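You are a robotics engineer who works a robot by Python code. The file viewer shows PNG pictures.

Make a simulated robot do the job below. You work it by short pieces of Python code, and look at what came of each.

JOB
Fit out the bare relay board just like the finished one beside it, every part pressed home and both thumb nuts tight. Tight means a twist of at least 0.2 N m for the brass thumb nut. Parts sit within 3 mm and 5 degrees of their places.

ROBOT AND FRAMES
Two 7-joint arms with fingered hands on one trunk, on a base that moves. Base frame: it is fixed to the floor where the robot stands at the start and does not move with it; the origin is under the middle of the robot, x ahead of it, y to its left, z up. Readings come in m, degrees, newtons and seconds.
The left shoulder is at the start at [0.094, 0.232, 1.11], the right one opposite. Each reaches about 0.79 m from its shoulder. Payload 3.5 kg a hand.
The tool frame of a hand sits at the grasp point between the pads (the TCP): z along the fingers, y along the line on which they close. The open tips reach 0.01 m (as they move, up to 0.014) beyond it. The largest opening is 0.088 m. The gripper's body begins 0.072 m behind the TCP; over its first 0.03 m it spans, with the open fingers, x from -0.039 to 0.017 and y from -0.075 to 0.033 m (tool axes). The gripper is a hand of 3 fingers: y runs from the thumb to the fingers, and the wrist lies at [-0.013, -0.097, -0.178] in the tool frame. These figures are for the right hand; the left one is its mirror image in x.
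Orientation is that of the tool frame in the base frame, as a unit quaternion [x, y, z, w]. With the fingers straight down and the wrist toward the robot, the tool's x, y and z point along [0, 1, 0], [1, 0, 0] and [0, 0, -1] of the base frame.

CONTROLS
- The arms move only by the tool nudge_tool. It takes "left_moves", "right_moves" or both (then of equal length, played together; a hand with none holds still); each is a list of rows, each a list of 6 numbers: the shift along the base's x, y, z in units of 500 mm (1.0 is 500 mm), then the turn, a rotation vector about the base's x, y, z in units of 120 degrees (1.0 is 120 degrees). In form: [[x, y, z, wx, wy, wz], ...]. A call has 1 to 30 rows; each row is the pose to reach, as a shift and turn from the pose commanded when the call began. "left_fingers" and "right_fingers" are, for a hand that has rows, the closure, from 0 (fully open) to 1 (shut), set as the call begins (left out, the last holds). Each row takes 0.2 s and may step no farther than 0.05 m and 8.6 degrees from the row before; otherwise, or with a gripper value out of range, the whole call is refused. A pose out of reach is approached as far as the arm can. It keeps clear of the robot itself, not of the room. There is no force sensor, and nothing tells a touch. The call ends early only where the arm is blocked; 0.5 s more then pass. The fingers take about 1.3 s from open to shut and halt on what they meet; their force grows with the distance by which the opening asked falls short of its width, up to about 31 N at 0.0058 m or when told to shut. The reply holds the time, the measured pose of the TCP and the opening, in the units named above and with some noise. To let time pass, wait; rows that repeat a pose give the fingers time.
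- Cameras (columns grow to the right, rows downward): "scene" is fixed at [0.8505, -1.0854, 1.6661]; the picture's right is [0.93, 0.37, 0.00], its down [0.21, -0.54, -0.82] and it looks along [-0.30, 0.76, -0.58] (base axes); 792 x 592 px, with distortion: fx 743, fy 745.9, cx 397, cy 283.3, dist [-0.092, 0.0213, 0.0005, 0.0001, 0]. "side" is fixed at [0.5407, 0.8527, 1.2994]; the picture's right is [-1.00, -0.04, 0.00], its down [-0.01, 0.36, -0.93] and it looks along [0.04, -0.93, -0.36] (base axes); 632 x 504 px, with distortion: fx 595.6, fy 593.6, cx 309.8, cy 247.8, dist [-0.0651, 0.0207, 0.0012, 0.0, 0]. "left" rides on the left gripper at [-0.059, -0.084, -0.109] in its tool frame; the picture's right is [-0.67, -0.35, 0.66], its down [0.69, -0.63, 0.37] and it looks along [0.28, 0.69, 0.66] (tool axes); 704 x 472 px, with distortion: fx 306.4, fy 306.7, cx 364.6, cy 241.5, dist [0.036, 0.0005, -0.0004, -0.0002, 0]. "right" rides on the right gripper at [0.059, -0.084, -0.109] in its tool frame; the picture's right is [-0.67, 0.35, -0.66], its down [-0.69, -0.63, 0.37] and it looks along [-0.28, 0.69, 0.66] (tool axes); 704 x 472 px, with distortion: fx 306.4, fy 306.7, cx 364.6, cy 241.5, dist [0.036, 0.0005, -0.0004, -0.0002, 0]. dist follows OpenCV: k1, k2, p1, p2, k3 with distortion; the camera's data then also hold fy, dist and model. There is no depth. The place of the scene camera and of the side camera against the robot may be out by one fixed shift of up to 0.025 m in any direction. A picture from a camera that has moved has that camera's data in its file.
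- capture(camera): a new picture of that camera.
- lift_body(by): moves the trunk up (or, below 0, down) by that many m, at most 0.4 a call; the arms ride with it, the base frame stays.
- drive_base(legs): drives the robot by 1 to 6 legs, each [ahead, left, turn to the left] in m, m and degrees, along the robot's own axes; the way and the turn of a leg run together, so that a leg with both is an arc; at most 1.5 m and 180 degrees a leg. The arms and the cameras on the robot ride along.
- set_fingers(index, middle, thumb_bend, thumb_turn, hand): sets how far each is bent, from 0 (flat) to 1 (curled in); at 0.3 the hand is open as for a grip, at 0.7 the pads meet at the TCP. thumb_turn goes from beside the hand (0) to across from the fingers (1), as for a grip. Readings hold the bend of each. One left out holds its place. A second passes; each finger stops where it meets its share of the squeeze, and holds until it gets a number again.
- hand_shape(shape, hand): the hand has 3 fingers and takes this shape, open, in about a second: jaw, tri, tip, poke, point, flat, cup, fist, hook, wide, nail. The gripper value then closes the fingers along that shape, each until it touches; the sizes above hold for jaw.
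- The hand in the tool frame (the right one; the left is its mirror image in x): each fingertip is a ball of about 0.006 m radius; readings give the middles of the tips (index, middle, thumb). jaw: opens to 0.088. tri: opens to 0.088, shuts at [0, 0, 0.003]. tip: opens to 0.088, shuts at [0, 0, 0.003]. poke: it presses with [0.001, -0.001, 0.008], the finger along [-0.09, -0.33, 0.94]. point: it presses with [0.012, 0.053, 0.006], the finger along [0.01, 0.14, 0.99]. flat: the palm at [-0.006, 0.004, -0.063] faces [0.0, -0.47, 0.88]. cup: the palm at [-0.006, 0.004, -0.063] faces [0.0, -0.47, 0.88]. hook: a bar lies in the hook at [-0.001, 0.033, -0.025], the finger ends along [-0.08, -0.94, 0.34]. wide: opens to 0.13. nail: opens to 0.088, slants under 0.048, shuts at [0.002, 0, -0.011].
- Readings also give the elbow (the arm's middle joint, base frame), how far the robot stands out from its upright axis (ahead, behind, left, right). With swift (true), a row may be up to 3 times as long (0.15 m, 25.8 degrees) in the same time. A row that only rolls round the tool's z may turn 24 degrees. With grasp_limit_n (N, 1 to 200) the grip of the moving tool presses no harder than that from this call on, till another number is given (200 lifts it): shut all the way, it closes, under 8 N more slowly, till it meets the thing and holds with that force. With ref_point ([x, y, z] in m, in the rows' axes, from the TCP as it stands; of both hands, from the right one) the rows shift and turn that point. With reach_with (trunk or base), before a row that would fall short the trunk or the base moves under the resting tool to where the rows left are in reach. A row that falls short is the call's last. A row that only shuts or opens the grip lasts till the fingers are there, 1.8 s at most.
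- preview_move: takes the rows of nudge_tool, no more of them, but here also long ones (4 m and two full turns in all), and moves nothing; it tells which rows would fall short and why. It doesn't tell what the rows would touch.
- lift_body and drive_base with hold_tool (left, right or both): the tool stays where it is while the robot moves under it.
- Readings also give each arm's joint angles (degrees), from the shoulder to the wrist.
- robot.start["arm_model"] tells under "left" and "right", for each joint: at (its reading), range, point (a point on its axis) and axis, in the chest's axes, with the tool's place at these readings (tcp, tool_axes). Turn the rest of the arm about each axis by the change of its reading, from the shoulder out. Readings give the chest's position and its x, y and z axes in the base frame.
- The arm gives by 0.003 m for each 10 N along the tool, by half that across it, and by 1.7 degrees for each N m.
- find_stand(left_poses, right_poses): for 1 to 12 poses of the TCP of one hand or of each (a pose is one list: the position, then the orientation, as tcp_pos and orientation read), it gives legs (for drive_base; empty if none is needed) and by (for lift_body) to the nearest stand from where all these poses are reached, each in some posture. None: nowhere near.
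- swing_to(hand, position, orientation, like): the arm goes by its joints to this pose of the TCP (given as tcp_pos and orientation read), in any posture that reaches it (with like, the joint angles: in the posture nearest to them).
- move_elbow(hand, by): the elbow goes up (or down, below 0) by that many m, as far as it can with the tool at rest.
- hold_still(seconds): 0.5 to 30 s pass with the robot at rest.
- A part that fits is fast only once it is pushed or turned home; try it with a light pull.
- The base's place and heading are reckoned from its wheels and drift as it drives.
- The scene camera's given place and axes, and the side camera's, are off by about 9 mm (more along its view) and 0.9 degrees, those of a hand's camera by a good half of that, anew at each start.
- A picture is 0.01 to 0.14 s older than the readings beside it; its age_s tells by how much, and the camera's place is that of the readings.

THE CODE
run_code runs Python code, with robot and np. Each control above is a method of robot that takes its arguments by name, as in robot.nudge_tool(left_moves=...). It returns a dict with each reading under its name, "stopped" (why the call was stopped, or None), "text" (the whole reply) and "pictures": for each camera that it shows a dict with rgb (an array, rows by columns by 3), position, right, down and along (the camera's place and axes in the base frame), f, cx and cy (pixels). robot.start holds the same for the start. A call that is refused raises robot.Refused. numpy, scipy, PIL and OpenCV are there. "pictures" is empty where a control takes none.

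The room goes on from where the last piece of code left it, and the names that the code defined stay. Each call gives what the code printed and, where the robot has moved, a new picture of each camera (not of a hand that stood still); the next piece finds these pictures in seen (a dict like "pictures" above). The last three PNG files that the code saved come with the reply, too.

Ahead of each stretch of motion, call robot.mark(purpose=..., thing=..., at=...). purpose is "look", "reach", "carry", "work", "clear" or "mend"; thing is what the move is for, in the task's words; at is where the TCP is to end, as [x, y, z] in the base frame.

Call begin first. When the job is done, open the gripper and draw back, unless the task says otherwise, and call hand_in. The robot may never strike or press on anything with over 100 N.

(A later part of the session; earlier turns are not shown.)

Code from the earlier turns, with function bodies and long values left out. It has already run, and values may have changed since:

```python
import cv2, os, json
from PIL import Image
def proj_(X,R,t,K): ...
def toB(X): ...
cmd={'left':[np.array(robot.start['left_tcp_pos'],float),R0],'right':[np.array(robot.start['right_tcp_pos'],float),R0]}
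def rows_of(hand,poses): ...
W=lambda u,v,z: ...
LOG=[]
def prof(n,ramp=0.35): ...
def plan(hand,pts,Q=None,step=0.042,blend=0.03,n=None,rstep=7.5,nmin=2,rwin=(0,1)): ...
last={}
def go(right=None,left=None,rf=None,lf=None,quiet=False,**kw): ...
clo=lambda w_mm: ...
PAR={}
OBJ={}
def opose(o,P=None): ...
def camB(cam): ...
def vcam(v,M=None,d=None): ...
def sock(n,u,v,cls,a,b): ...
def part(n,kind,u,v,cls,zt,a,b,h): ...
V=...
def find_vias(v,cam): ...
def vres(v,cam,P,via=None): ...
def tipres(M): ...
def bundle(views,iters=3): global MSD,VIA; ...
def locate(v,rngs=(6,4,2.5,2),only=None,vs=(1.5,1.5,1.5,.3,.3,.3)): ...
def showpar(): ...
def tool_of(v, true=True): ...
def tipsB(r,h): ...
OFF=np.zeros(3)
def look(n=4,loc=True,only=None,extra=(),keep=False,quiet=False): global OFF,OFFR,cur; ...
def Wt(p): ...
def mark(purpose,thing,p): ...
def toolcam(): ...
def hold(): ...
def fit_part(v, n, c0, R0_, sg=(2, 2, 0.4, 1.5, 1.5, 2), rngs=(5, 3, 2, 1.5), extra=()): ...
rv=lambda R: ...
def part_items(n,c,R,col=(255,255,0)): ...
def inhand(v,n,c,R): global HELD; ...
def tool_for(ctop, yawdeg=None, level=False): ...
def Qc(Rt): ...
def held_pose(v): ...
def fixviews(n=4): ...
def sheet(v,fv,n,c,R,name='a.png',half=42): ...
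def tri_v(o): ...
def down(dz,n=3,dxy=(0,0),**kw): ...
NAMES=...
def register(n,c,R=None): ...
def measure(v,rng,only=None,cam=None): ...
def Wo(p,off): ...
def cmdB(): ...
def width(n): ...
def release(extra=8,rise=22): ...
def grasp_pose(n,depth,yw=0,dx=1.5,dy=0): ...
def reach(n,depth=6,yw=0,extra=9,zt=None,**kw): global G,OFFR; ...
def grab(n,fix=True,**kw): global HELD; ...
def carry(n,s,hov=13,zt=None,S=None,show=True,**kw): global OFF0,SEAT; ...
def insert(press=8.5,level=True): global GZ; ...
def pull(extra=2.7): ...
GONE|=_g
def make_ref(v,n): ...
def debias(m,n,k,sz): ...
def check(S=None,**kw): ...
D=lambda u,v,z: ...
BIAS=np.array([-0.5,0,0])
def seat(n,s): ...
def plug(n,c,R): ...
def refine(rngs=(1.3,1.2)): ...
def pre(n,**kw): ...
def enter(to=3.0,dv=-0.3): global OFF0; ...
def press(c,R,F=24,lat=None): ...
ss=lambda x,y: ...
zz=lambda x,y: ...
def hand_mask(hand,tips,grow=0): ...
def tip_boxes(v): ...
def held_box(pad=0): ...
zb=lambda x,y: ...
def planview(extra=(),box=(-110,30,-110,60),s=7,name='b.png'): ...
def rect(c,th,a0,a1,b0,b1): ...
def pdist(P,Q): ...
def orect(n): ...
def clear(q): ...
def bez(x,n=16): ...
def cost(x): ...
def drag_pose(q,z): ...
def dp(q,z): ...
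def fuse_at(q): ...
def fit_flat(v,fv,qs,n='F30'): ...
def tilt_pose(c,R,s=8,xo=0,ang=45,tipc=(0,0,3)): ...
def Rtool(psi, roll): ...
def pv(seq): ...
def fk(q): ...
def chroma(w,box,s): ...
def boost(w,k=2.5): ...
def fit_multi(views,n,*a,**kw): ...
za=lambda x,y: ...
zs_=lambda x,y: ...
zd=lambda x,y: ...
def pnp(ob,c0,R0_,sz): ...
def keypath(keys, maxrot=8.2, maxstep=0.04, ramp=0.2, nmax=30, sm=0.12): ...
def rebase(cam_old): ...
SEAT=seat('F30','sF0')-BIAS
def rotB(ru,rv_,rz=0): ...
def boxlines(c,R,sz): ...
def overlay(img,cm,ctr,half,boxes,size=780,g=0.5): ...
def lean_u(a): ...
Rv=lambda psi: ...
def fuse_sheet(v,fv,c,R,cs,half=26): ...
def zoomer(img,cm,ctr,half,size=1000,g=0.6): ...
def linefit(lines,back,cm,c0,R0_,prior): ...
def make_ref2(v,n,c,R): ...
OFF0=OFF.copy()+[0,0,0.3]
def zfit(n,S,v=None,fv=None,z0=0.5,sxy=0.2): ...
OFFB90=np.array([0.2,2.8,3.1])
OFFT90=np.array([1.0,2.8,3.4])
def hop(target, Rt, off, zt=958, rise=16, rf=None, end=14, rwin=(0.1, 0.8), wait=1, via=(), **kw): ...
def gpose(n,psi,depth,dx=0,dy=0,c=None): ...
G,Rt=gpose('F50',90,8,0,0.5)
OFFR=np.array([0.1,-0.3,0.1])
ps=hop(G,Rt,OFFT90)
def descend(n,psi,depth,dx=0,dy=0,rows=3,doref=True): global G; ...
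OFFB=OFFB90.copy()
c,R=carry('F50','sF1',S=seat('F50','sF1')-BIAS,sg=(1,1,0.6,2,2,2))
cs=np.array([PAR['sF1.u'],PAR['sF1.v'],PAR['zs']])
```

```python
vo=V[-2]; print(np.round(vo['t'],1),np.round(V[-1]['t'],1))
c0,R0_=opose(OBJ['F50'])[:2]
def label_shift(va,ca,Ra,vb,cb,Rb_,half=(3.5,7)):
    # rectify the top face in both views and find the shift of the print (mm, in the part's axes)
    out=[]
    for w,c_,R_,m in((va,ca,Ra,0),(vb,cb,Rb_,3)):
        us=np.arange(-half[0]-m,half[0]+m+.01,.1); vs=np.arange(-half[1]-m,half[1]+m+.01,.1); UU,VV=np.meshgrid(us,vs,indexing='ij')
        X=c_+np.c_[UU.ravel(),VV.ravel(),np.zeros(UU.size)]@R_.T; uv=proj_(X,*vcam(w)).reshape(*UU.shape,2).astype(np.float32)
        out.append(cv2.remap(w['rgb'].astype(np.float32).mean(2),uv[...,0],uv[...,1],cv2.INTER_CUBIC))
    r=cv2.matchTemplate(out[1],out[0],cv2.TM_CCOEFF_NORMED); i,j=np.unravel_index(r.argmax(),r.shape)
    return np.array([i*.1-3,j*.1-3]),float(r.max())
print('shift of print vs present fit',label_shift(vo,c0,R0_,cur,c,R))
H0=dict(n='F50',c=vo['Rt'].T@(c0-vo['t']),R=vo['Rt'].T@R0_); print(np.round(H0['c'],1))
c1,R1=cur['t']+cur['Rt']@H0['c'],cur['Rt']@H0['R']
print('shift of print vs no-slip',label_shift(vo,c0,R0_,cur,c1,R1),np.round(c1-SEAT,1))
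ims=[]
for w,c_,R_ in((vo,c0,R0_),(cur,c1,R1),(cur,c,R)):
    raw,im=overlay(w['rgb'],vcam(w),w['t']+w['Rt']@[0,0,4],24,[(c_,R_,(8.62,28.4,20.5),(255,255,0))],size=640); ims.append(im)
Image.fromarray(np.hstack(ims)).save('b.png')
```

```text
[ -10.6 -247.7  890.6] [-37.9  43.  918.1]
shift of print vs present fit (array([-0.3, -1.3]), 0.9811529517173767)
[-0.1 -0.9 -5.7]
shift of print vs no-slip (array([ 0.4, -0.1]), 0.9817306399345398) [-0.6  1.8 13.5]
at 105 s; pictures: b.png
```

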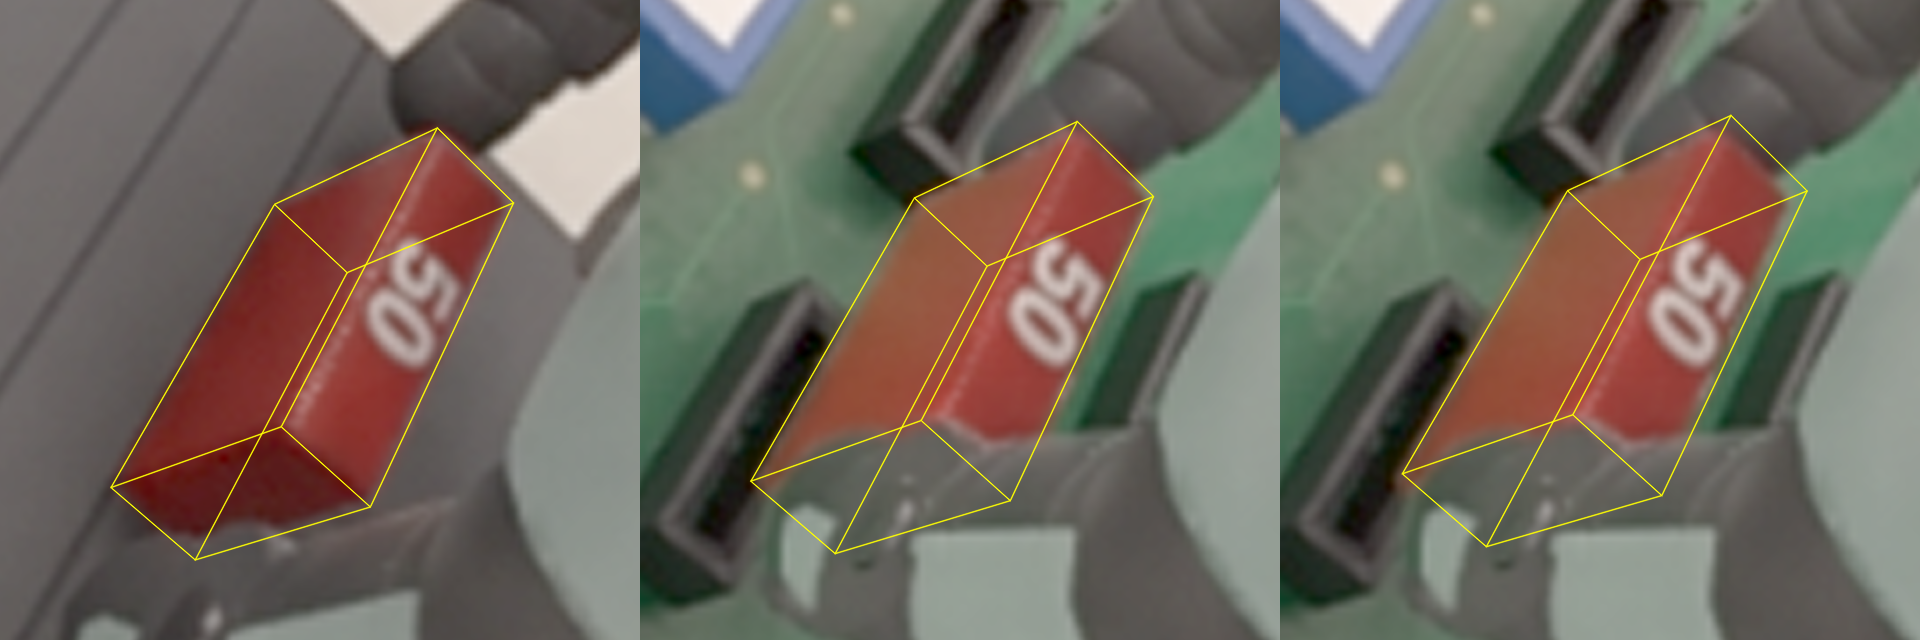

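```python
LREF={}
def set_lref(n,v):
    c0,R0_=opose(OBJ[n])[:2]; LREF[n]=(v,c0.copy(),R0_.copy())
LH={'F':(3.5,7),'R':(9,8),'T':(5,9),'C':(7,7)}
def track(S=None,upd=True,dz=0.0,keep=False,show=True,n_=4):
    # the held part from the print on its top (no slip in height is assumed, but for dz)
    n=HELD['n']; v=look(n=n_,extra=[held_box()],quiet=True,keep=keep); HELD['c']=HELD['c']+[0,0,-dz]; c,R=held_pose(v)
    s,q=label_shift(*LREF[n],v,c,R,half=LH[n[0]]); c=c+R@[s[0],s[1],0]
    if upd: inhand(v,n,c,R)
    print('  tool',np.round(v['t'],1),'off',np.round(OFF,1),np.round(OFFR,1),'| print',np.round(s,1),round(q,2),'rot',np.round(rv(R),1),'' if S is None else '| to seat %s'%np.round(c-S,1))
    if show:
        o=OBJ[n]; sz=opose(o)[2]; bx=[(c,R,sz,(255,255,0))]
        ims=[overlay(w['rgb'],vcam(w),c-[0,0,14],30,bx,size=560,g=0.6)[1] for w in [v]+fixviews()]
        Image.fromarray(np.hstack(ims)).save('a.png')
    return c,R
def enter2(to=1.0,hov=10.5,lat=(0,0),**kw):
    S=SEAT; n=HELD['n']; mark('work',NAMES[n],tool_for(S)[0])
    t,Rt=tool_for(S,level=True); g=t-OFF0
    ps=plan('right',[W(*(g+[0,0,hov]))],Qc(Rt),n=2); Q=ps[-1][1]
    ps+=[(W(*(g+[lat[0]*f,lat[1]*f,z])),Q) for z,f in zip(np.linspace(hov,to,5)[1:],(0,0.3,0.7,1))]
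    go(right=ps,quiet=True,**kw)
    c,R=track(S,dz=0.4); print('  push ~%.0f N'%((OFF[2]-OFF0[2])/0.3)); return c,R
set_lref('F50',vo); HELD=dict(H0); c,R=track(SEAT,show=False); OFF0=OFF.copy()
c,R=enter2(to=0.5,lat=(0.5,-0.2))
```

```text
tool [-37.9  43.  918.1] off [-0.1  3.2  3.6] [ 0.1 -0.1 -0.1] | print [ 0.4 -0.1] 0.98 rot [-0.2  0.2  0.4] | to seat [-0.2  1.7 13.5]
  tool [-37.8  41.1 907.2] off [-0.7  3.2  5.7] [0.  0.1 0.2] | print [0.4 0.9] 0.98 rot [-0.   0.2  0.4] | to seat [0.3 0.6 3. ]
  push ~7 N
at 106 s; pictures: scene, right, side, a.png
```

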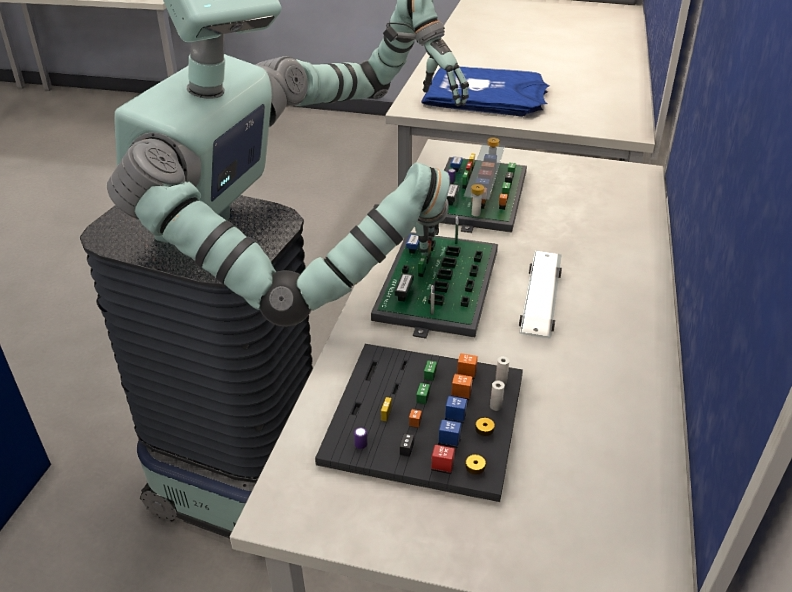

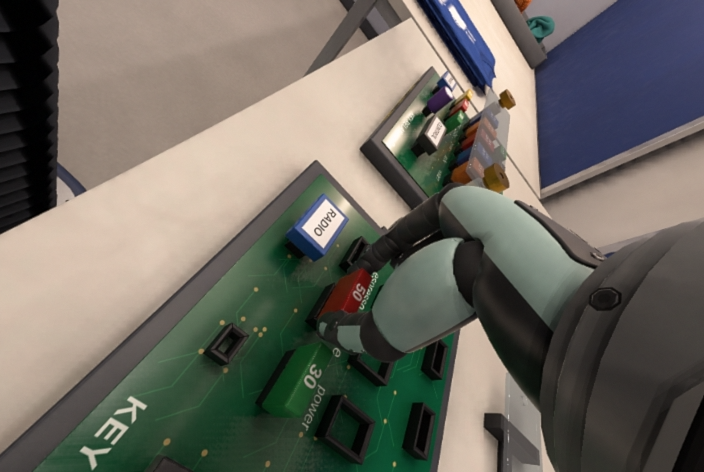

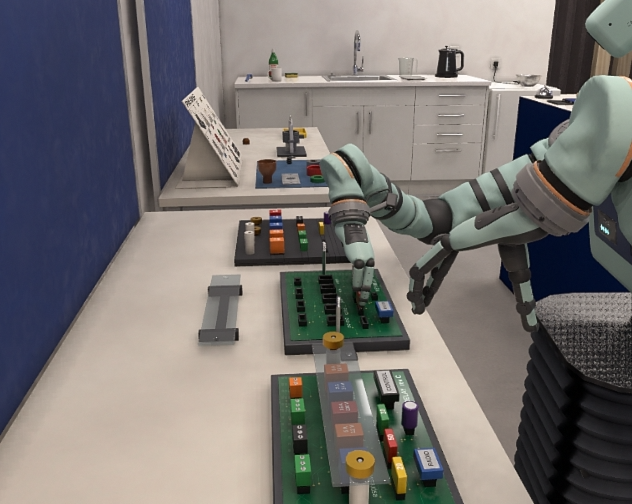

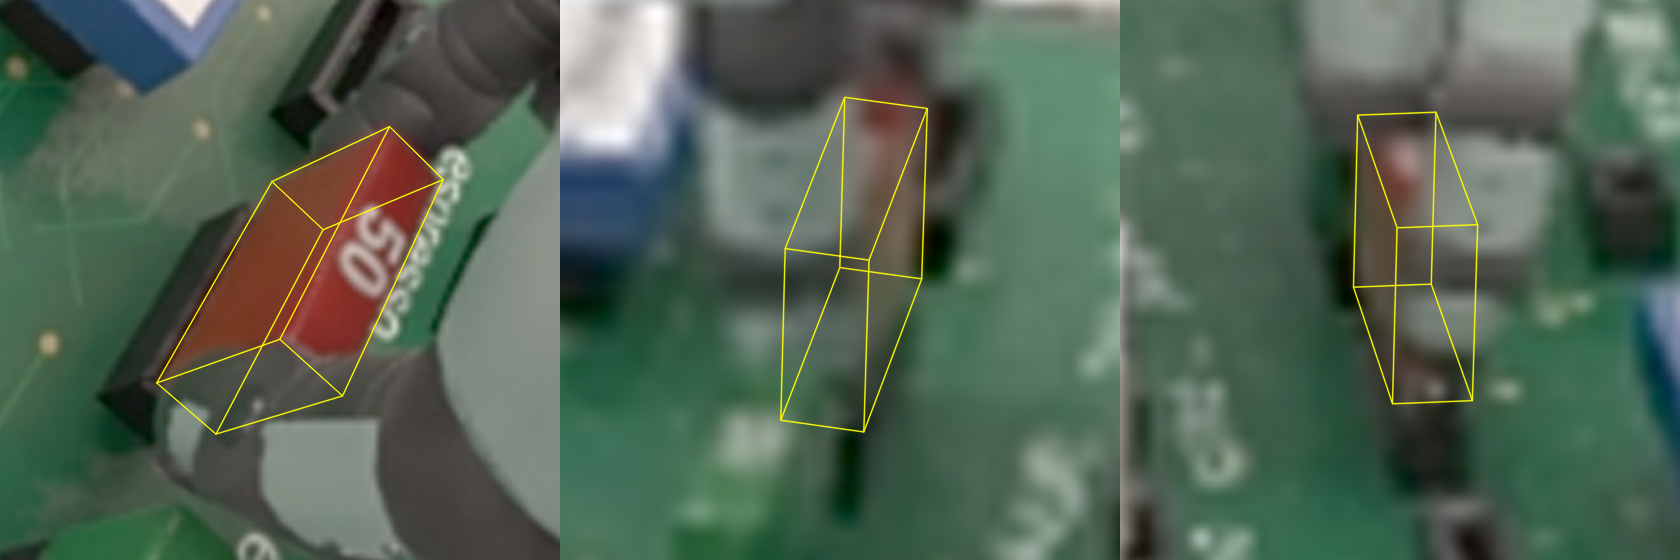

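```python
def height(S=None,show=False):
    # height of the held part over its seat, taking it to stand over the socket: slide it along the line of sight
    S=SEAT if S is None else S; n=HELD['n']; c,R=track(None,upd=False,show=show); cp=vcam(cur)[1]; d=(c-cp)/(c-cp)[2]
    k=-((c-S)[:2]@d[:2])/(d[:2]@d[:2]); c=c+d*k; inhand(cur,n,c,R)
    print('   along sight -> to seat',np.round(c-S,1),'push %.0f N'%((OFF[2]-OFF0[2])/0.3),'in hand',np.round(HELD['c'],1)); return c,R
def press2(c,F=22,lat=(0,0),**kw):
    f0=(OFF[2]-OFF0[2])/0.3; dz=(c[2]-SEAT[2])+(F-f0)*0.37; p,Q=cmd['right']; n=max(3,int(np.ceil(dz/2.4)))
    go(right=[(p+D(lat[0]*(i+1)/n,lat[1]*(i+1)/n,-dz*(i+0.7)/(n-0.3)),Q) for i in range(n)],quiet=True,**kw)
    HELD['c']=HELD['c']+[0,0,-0.8]; return height()
def pull2(extra=3.0,lat=(0,0)):
    up=(OFF[2]-OFF0[2])+extra; down(-up,3,dxy=lat,quiet=True); HELD['c']=HELD['c']+[0,0,2]; return height(show=True)
c,R=height()
c,R=press2(c,22,lat=(0.5,-0.3),grasp_limit_n=24)
if abs(c[2]-SEAT[2])<1.3: c,R=pull2(lat=(-0.8,0.4))
```

```text
tool [-37.8  41.1 907.2] off [-0.7  3.2  5.7] [0.1 0.1 0.2] | print [0. 0.] 0.98 rot [-0.   0.2  0.4] 
   along sight -> to seat [-0.1  0.   3.7] push 7 N in hand [-0.5 -0.6 -6.9]
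  tool [-37.4  40.8 901.7] off [-0.8  3.2  9.5] [ 0.2 -0.2  0.2] | print [-0.1  0.4] 0.98 rot [ 0.1 -0.1  0.5] 
   along sight -> to seat [ 0.1 -0.  -0.7] push 20 N in hand [-0.3 -0.4 -7.9]
  tool [-37.2  40.8 903.5] off [0.2 2.8 2.4] [0.1 0.  0.2] | print [-0.1  0.1] 0.97 rot [0.  0.1 0.4] 
   along sight -> to seat [ 0.1 -0.  -0.7] push -4 N in hand [-0.  -0.5 -6.1]
at 108 s; pictures: scene, right, side, a.png
```

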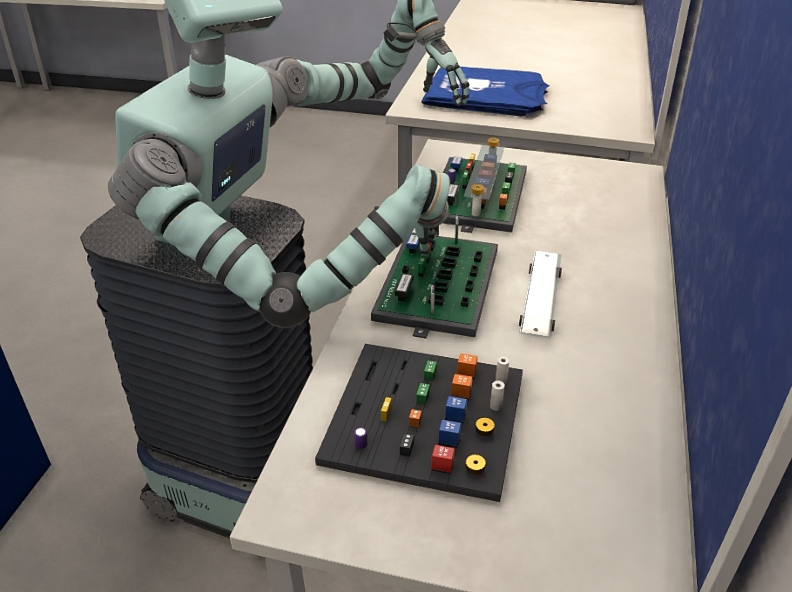

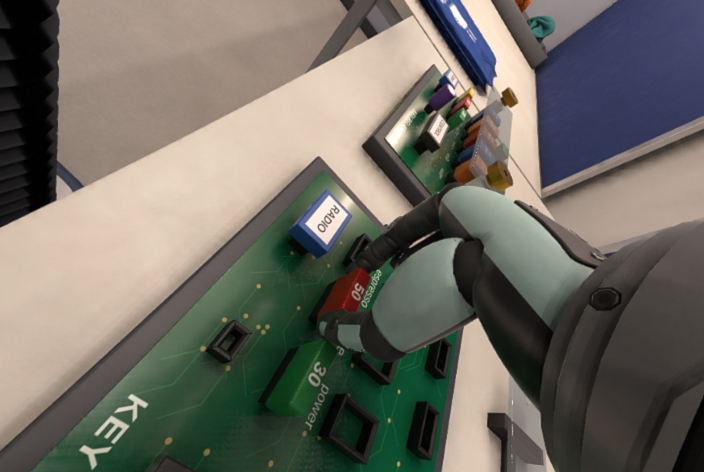

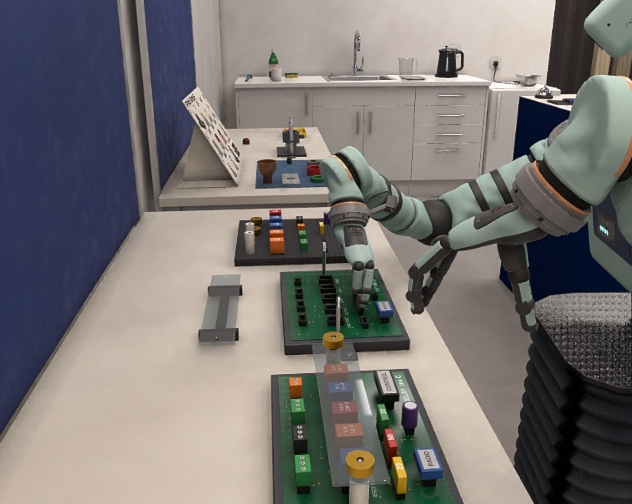

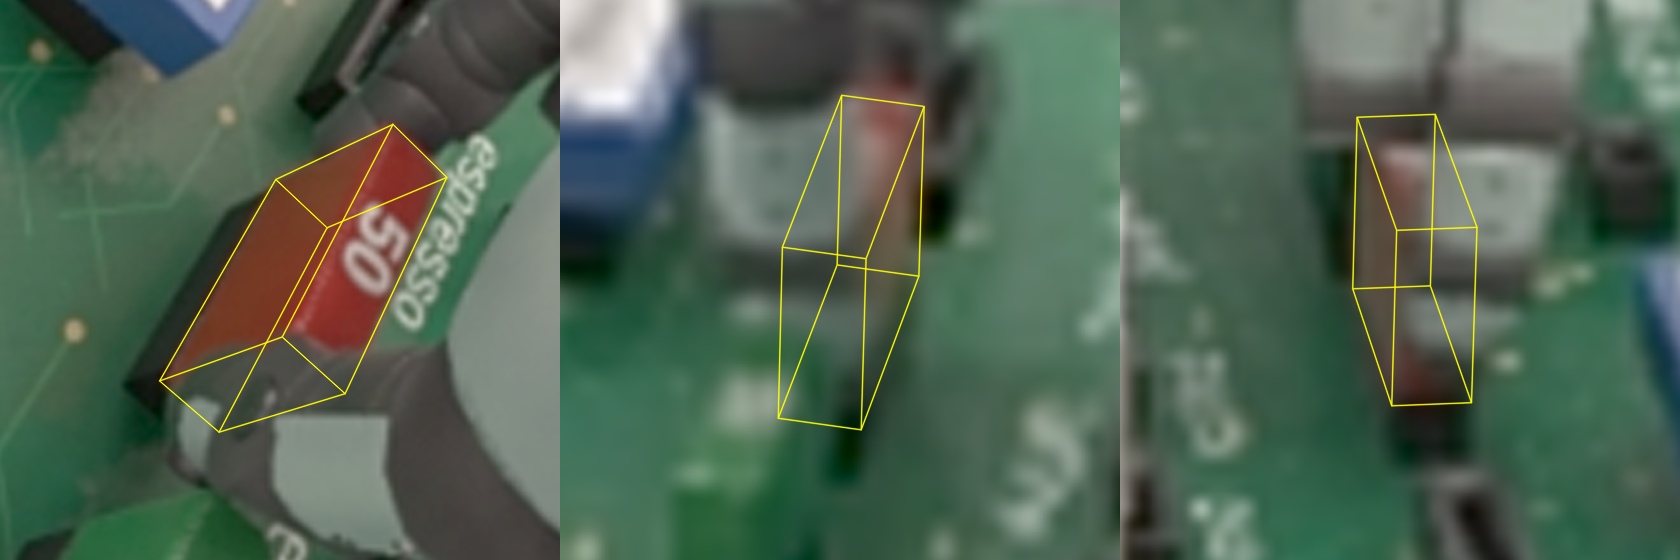

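```python
register('F50',SEAT+[0,0,-0.4])
def fetch(n,psi,depth,dx,dy,off,w_rel,w_open,shift=(0,0),zt=958,rise=16,end=14,via=(),rwin=(0.1,0.8)):
    global G,OFFR
    G,Rt=gpose(n,psi,depth,dx,dy); m=HELD['n']
    ps=hop(G,Rt,off,zt=zt,rise=rise,end=end,via=via,rwin=rwin); d=D(shift[0],shift[1],0)
    mark('clear',NAMES[m],cur['t']+[0,0,rise]); go(right=[(p+d,Q) for p,Q in ps[:3]],rf=clo(w_rel),quiet=True)
    mark('reach',NAMES[n],G); go(right=ps[3:],rf=clo(w_open),quiet=True)
    return look(keep=True)
OFFT90=np.array([1.0,2.2,3.4])
v=fetch('F20',90,8,0,0.7,OFFT90,32,40,shift=(0,0.6))
descend('F20',90,8,0,0.7,doref=False); set_lref('F20',cur)
def grab2(n,**kw):
    global HELD
    c0,R0_=opose(OBJ[n])[:2]; inhand(cur,n,c0,R0_)
    go(right=hold(),rf=1.0,quiet=True,**kw); GONE.add(n); GONE.add(n+'l')
    c,R=track(c0); print('  in hand',np.round(HELD['c'],1),'w',last['right_grip_width'],last['right_fingertips']); return c,R
c,R=grab2('F20',grasp_limit_n=18)
```

```text
look (828, 0.22) tool [ -11.  -358.   904.9] vis-nom [ 0.4  0.  -0.1] off [0.4 2.2 3. ] [0.2  0.07 0.17] tcp-reading [-1.7 -0.1 -0.4]
   F20 [ -10.4 -358.5  896.3] 0.1 miss [ 0.5  0.5 -0.1] off [0.8 2.7 3. ] [0.4 0.1 0.2]
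  tool [  -9.9 -357.3  891.3] off [0.7 2.9 3.1] [0.3 0.1 0.1] | print [ 0.4 -0.4] 0.98 rot [-0.1 -0.   0.1] | to seat [ 0.3 -0.4  0.1]
  in hand [ 0.1 -1.6 -5.1] w 0.0225 [[-0.0006, 0.0158, 0.0036], [-0.0071, -0.0037, -0.0427], [0.0003, -0.0195, 0.0028]]
at 116 s; pictures: scene, right, side, a.png
```

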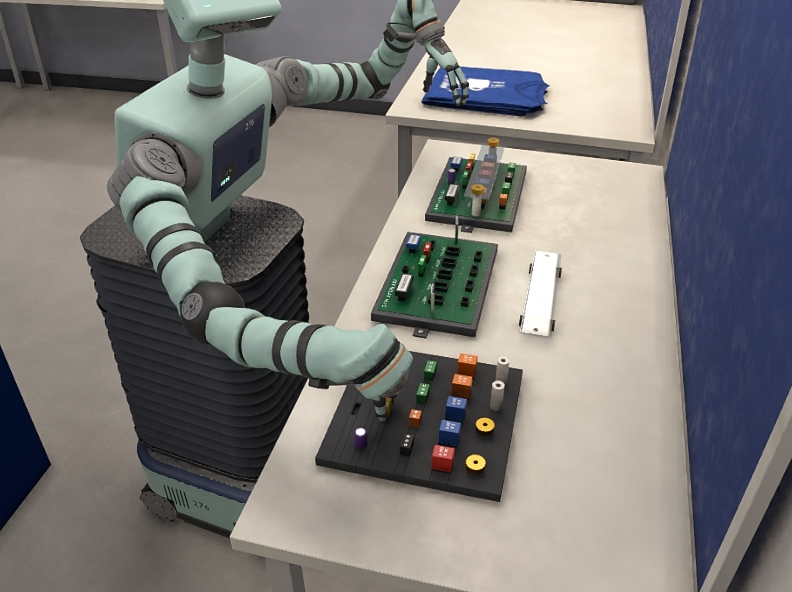

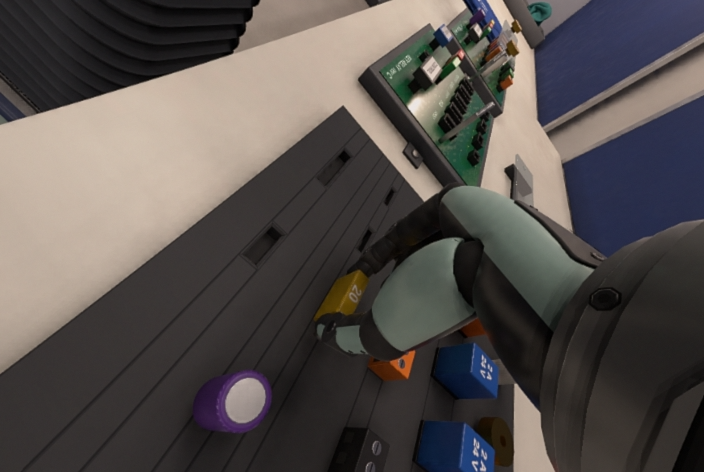

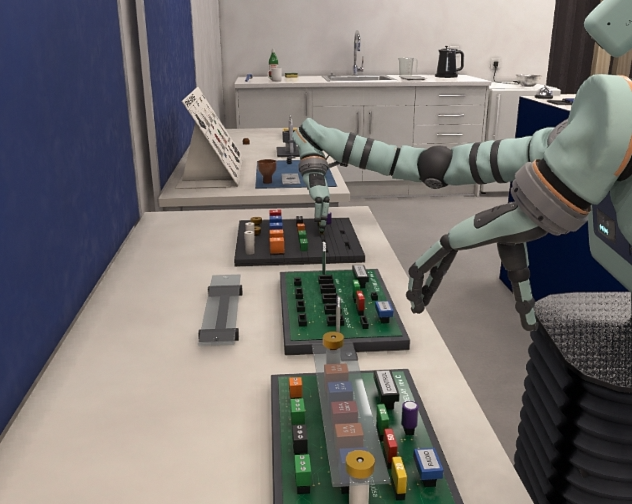

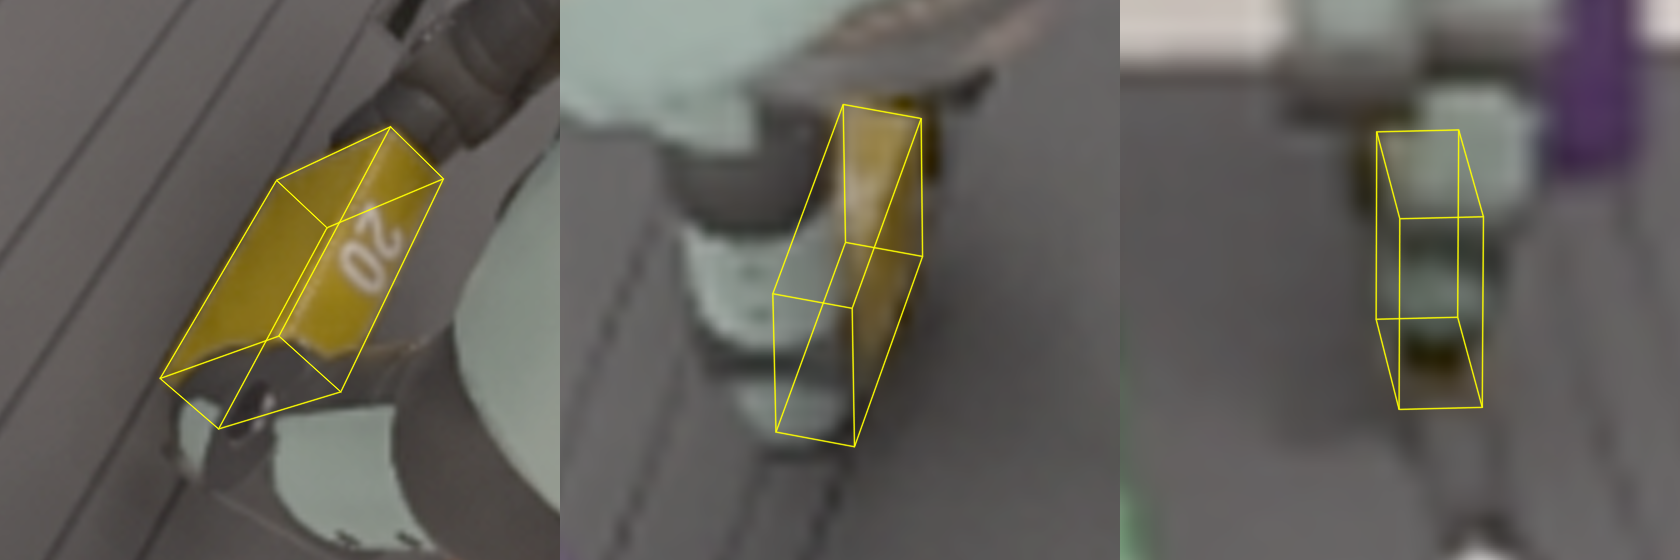

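```python
def carry2(n,S,off,hov=13,zt=None,via=(),rwin=(0.15,0.85),lift=(3,10),yawdeg=None):
    global OFF0,SEAT
    SEAT=S; t,Rt=tool_for(S+[0,0,hov],yawdeg); mark('carry',NAMES[n],tool_for(S,yawdeg)[0]); p=cmdB(); g=t-off
    zt=(950+PAR[OBJ[n]['h']]+11+HELD['c'][2]) if zt is None else zt
    Q0=cmd['right'][1]; pre=[(W(*(p+[0,0,z])),Q0) for z in lift]
    sv=cmd['right']; cmd['right']=[pre[-1][0],Q0]
    ps=plan('right',[W(p[0],p[1],zt)]+[W(*x) for x in via]+[W(g[0],g[1],zt),W(*g)],Qc(Rt),blend=0.035,rwin=rwin); cmd['right']=sv
    go(right=pre+ps[1:],quiet=True)
    c,R=track(S,keep=True); OFF0=OFF.copy(); return c,R
OFFB90=np.array([0.0,3.1,3.5])
c,R=carry2('F20',seat('F20','sF2')-BIAS,OFFB90)
import shutil; shutil.copy('a.png','b.png')
if np.abs((c-SEAT)[:2]).max()<2: c,R=enter2(to=0.5,lat=(0.5,-0.2)); c,R=height()
```

```text
tool [-36.8  84.7 918.2] off [0.4 2.  3.4] [ 0.2 -0.   0. ] | print [-2.6 -3. ] 0.28 rot [-0.2 -0.2  0. ] | to seat [-2.2 -4.  12.9]
at 121 s; pictures: scene, right, side, a.png, b.png
```

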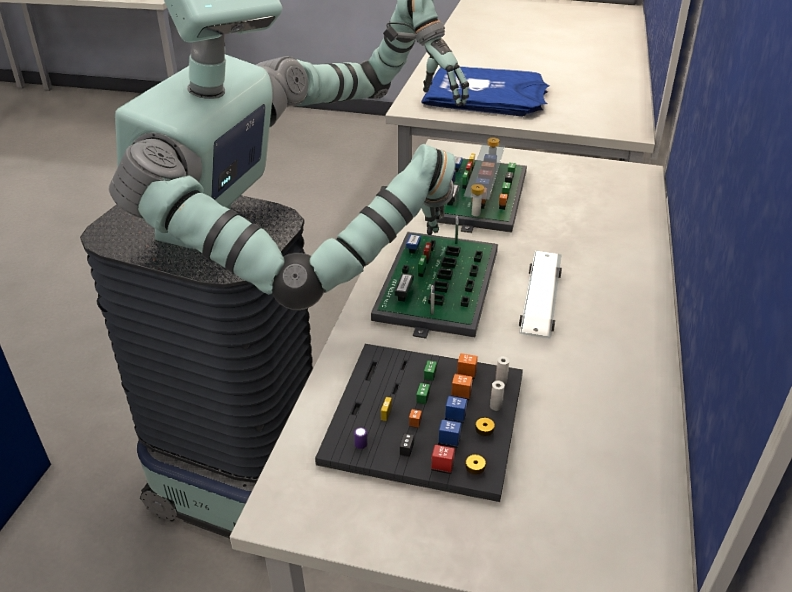

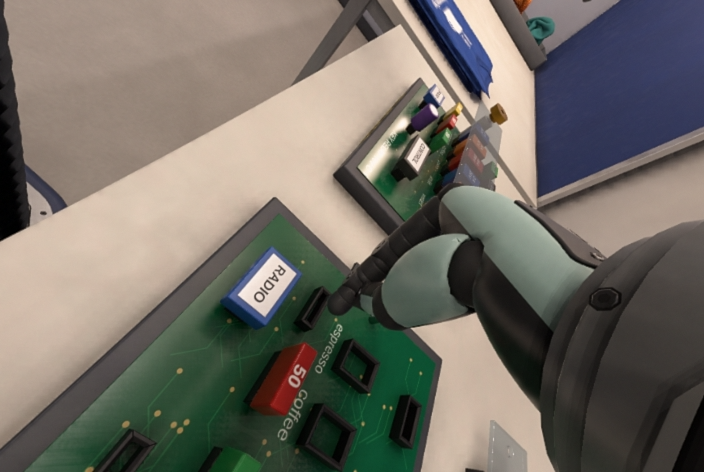

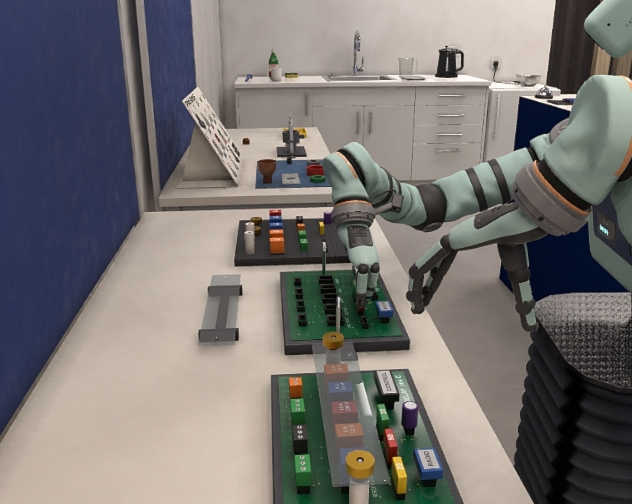

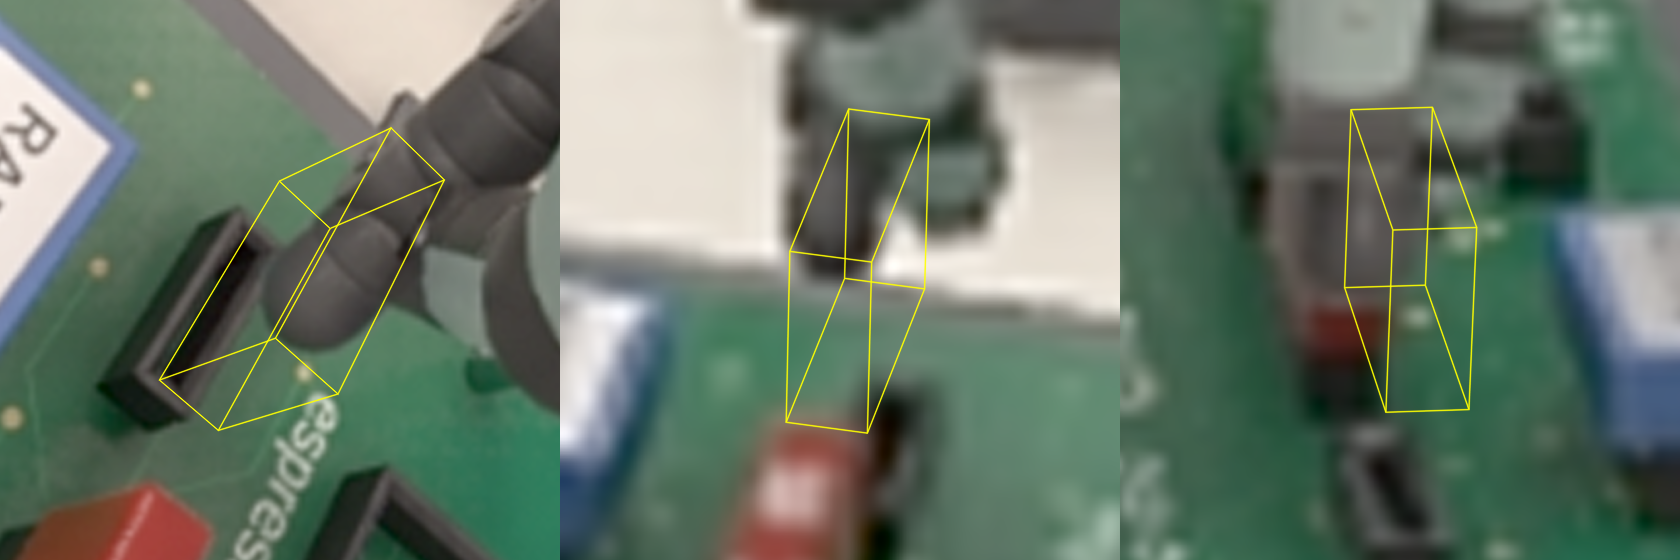

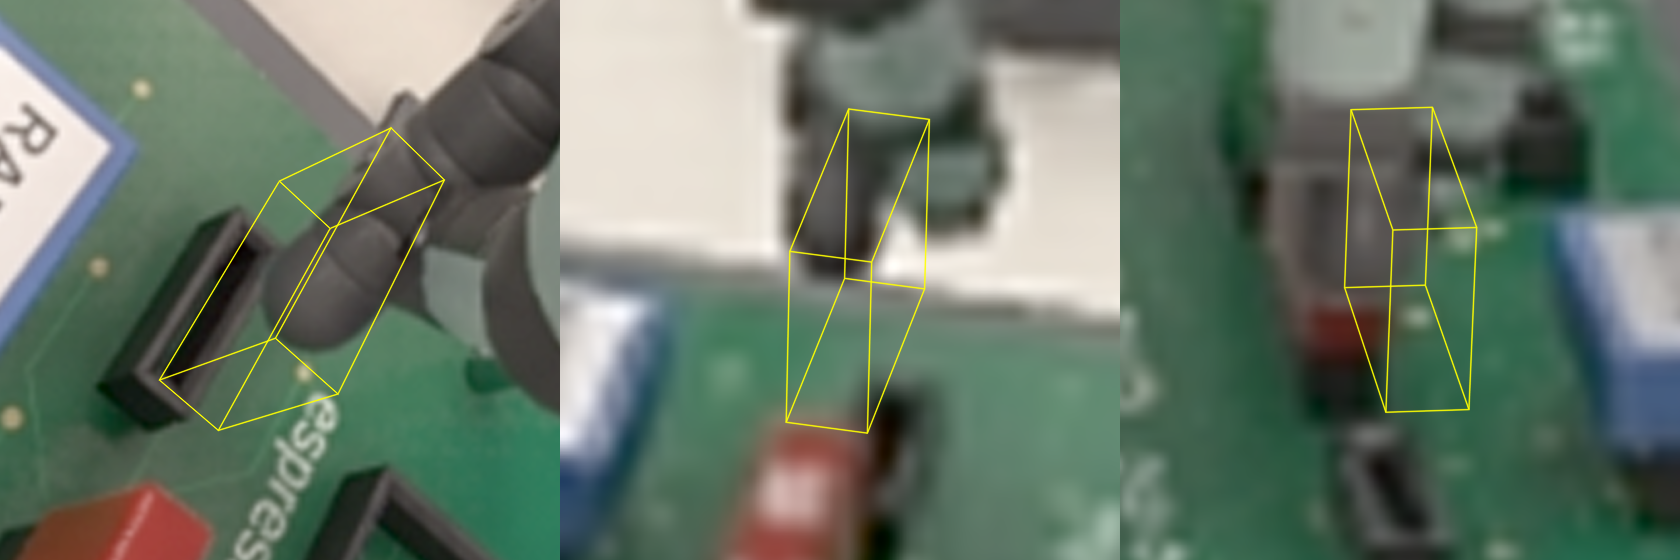

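```python
print(last['right_fingertips'],last['right_bend'],last['right_grip_width'])
V.pop(); GONE.discard('F20'); GONE.discard('F20l')
fv=fixviews(12); c0,R0_=opose(OBJ['F20'])[:2]
c,R,cnt,e=fit_multi(fv,'F20',c0,R0_,sg=(2,2,1.5,4,4,4),rngs=(4,3,2.5)); print(np.round(c-c0,1),np.round(rv(R),1),cnt,e)
ims=[np.vstack(overlay(w['rgb'],vcam(w),c0-[0,0,10],30,[(c0,R0_,(8.62,28.4,20.5),(255,0,255))],size=560,g=0.7)) for w in fv+[V[0]]]
Image.fromarray(np.hstack(ims)).save('b.png')
for L in LOG[-4:]:
    r=L['r']; print(round(r['time_s'],1),np.round(toB(L['cmd'][0])[0]*1000,1),(np.array(r['right_fingertips'])*1000).round(1).tolist(),r['right_bend'])
```

```text
[[0.0043, -0.0096, -0.0023], [-0.007, -0.0007, -0.0477], [-0.005, 0.0053, -0.0022]] [0.76, 1.0, 0.72, 1.0] 0.0
[-0.3  0.4  0.2] [-0.1  0.1 -0.1] {'scene': 48, 'side': 27} 0.07
114.0 [ -11.3 -360.2  901.9] [[0.3, 25.3, 4.2], [-6.6, -2.5, -39.7], [-0.1, -26.8, 2.7]] [0.52, 0.93, 0.52, 1.0]
114.9 [ -10.6 -360.2  888.2] [[0.3, 25.3, 4.2], [-6.6, -2.5, -39.7], [-0.1, -26.8, 2.7]] [0.52, 0.93, 0.52, 1.0]
116.0 [ -10.6 -360.2  888.2] [[-0.6, 15.8, 3.6], [-7.1, -3.7, -42.7], [0.3, -19.5, 2.8]] [0.6, 0.95, 0.58, 1.0]
121.0 [-37.2  82.7 914.8] [[4.3, -9.6, -2.3], [-7.0, -0.7, -47.7], [-5.0, 5.3, -2.2]] [0.76, 1.0, 0.72, 1.0]
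at 121 s; pictures: b.png
```

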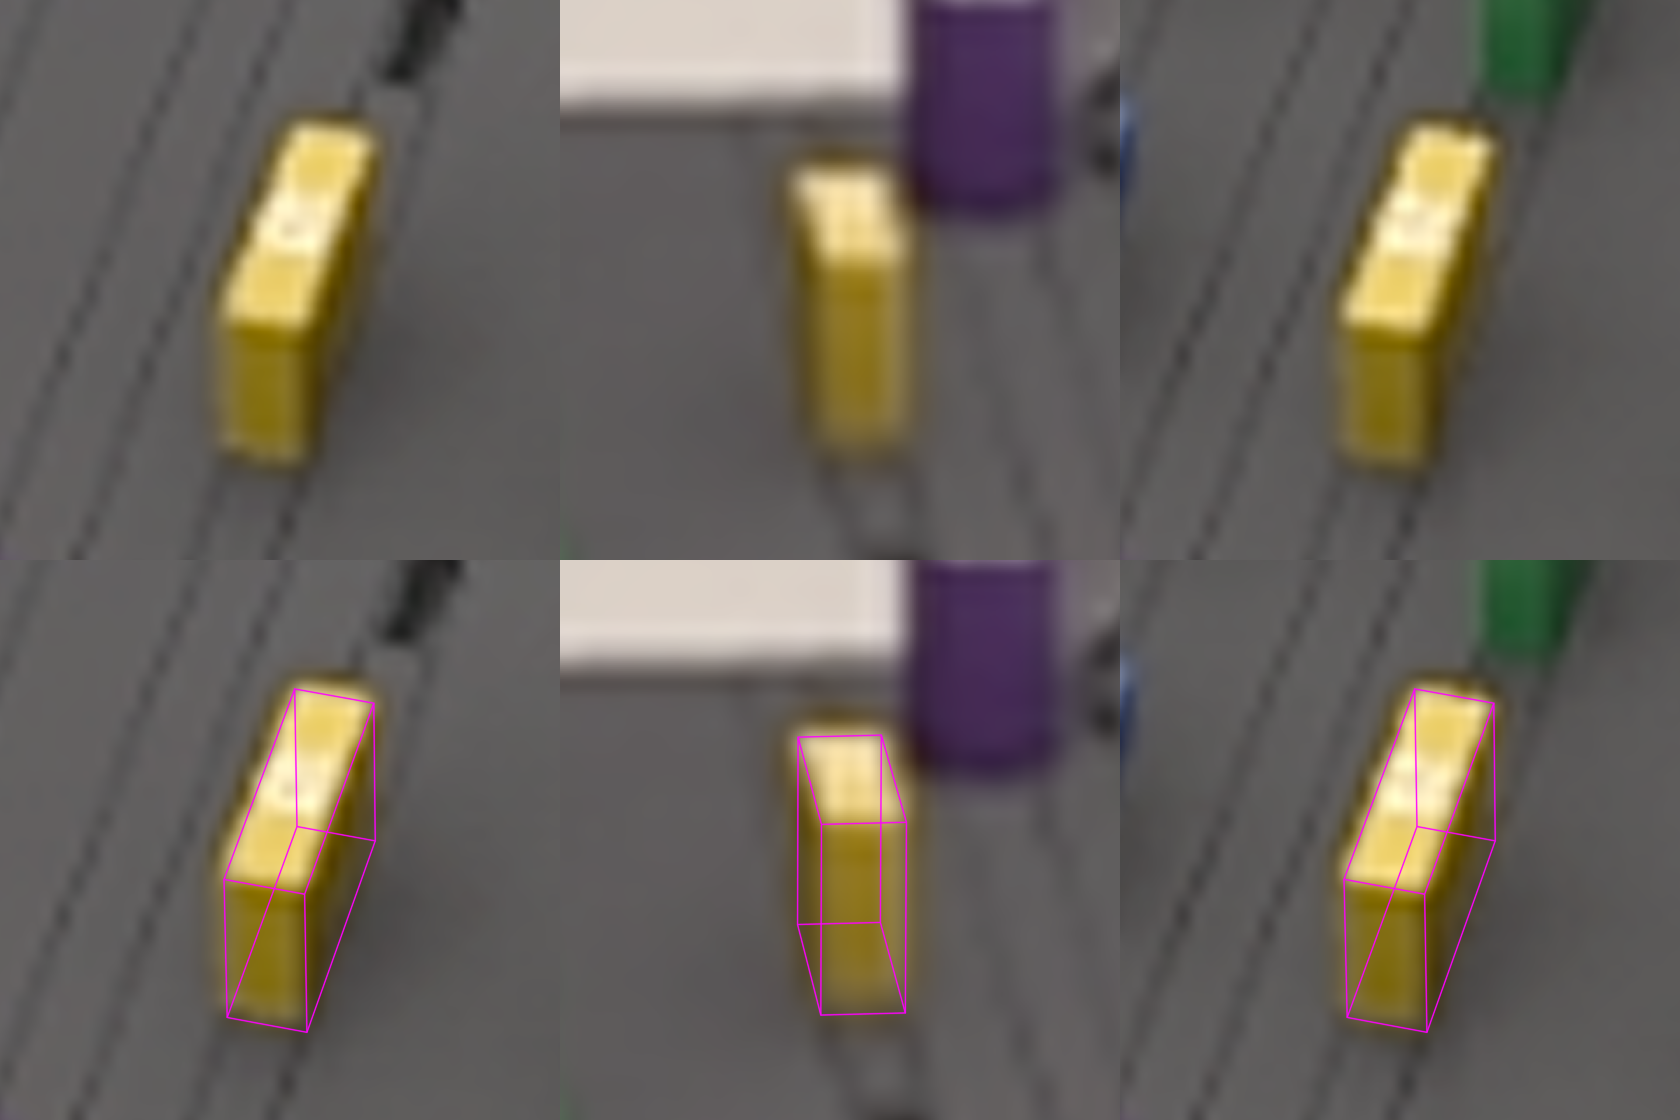

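```python
print([L['r']['right_joint angles'] for L in LOG[-4:]],[L['r']['chest position'] for L in LOG[-4:]])
G,Rt=gpose('F20',90,9,0,0.7); mark('mend',NAMES['F20'],G)
OFFT90=np.array([0.7,2.6,3.1])
ps=hop(G,Rt,OFFT90,wait=0,rise=12,end=15)
go(right=ps,rf=clo(42)); v=look(keep=True); print(last['right_fingertips'],last['right_bend'],last['right_joint angles'],last["right joints allow a turn about the tool's z of"])
```

```text
[[66.3, 52.5, -12.7, 47.6, 144.0, -144.2, -34.5], [65.5, 51.3, -11.6, 46.6, 141.2, -142.9, -37.0], [65.4, 51.3, -11.6, 46.6, 141.1, -142.9, -37.0], [73.3, 20.1, -34.6, 85.7, 110.8, -106.2, 1.7]] [[0.0363, -0.0006, 1.0945], [0.0364, -0.0006, 1.0945], [0.0364, -0.0004, 1.0945], [0.0364, 0.002, 1.0953]]
t=125.6 stop None cmdB [ -11.1 -360.4  902.2] err [-0.3  2.4  2.2] rot [ 0.09  0.08 -0.06] w 0.0399
look (826, 0.17) tool [ -10.8 -357.7  904.5] vis-nom [ 0.7  0.1 -1. ] off [0.3 2.7 2.3] [ 0.17 -0.07 -0.03] tcp-reading [-0.6 -0.3 -0.1]
[[-0.0002, 0.026, 0.0031], [-0.0066, -0.003, -0.0398], [0.0002, -0.0267, 0.0029]] [0.51, 0.93, 0.52, 1.0] [66.7, 54.1, -16.8, 47.8, 144.8, -140.4, -37.3] [180.0, -20.0]
at 126 s; pictures: scene, right, side
```

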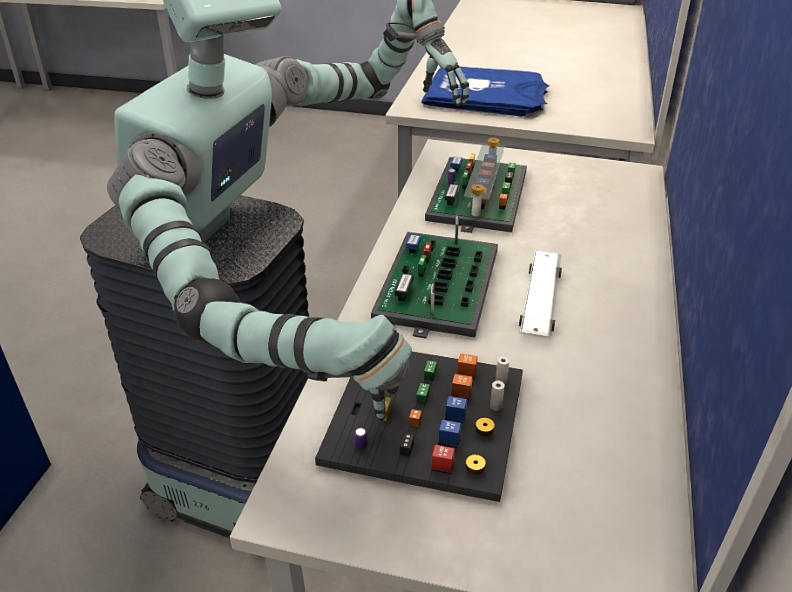

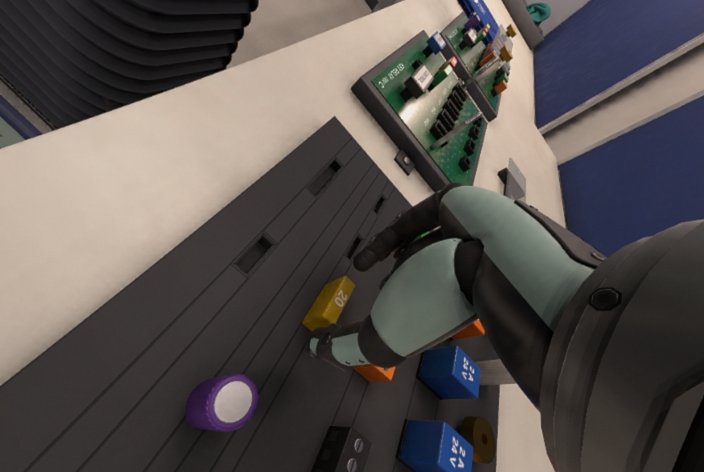

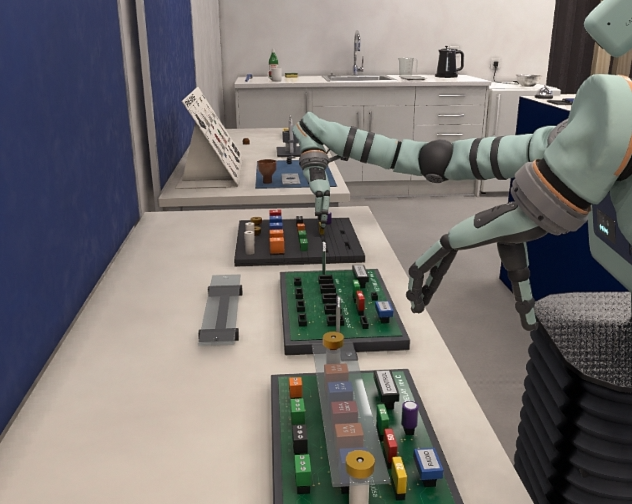

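```python
mark('reach',NAMES['F20'],G)
descend('F20',90,8.5,0,0.6,doref=False); set_lref('F20',cur)
c,R=grab2('F20',grasp_limit_n=10); shutil.copy('a.png','b.png')
mark('carry',NAMES['F20'],tool_for(seat('F20','sF2'))[0])
p,Q=cmd['right']; go(right=[(p+D(0,0,z),Q) for z in(1.5,4.5,8.5,13)],quiet=True)
c,R=track(); print(last['right_fingertips'],last['right_bend'],last['right_grip_width'])
```

```text
F20 [ -10.5 -358.4  896.3] 0.1 miss [ 0.3 -0.3  0.3] off [0.1 2.3 2.9] [ 0.1 -0.1 -0.1]
  tool [ -10.1 -358.2  891.1] off [0.4 2.4 2.9] [ 0.1 -0.1 -0.1] | print [0.1 0.7] 0.98 rot [-0.  -0.1  0.1] | to seat [0.1 0.7 0. ]
  in hand [ 0.2  0.4 -5.2] w 0.0252 [[-0.0005, 0.0181, 0.0029], [-0.0073, -0.0034, -0.0453], [-0.0001, -0.0182, 0.002]]
  tool [  -9.5 -357.9  904.2] off [1.1 2.6 3. ] [ 0.1 -0.1 -0.1] | print [0. 0.] 0.98 rot [-0.  -0.1  0.1] 
[[-0.0005, 0.0181, 0.0029], [-0.0071, -0.0022, -0.049], [-0.0001, -0.0182, 0.002]] [0.58, 1.0, 0.59, 1.0] 0.025
at 130 s; pictures: scene, right, side, b.png, a.png
```

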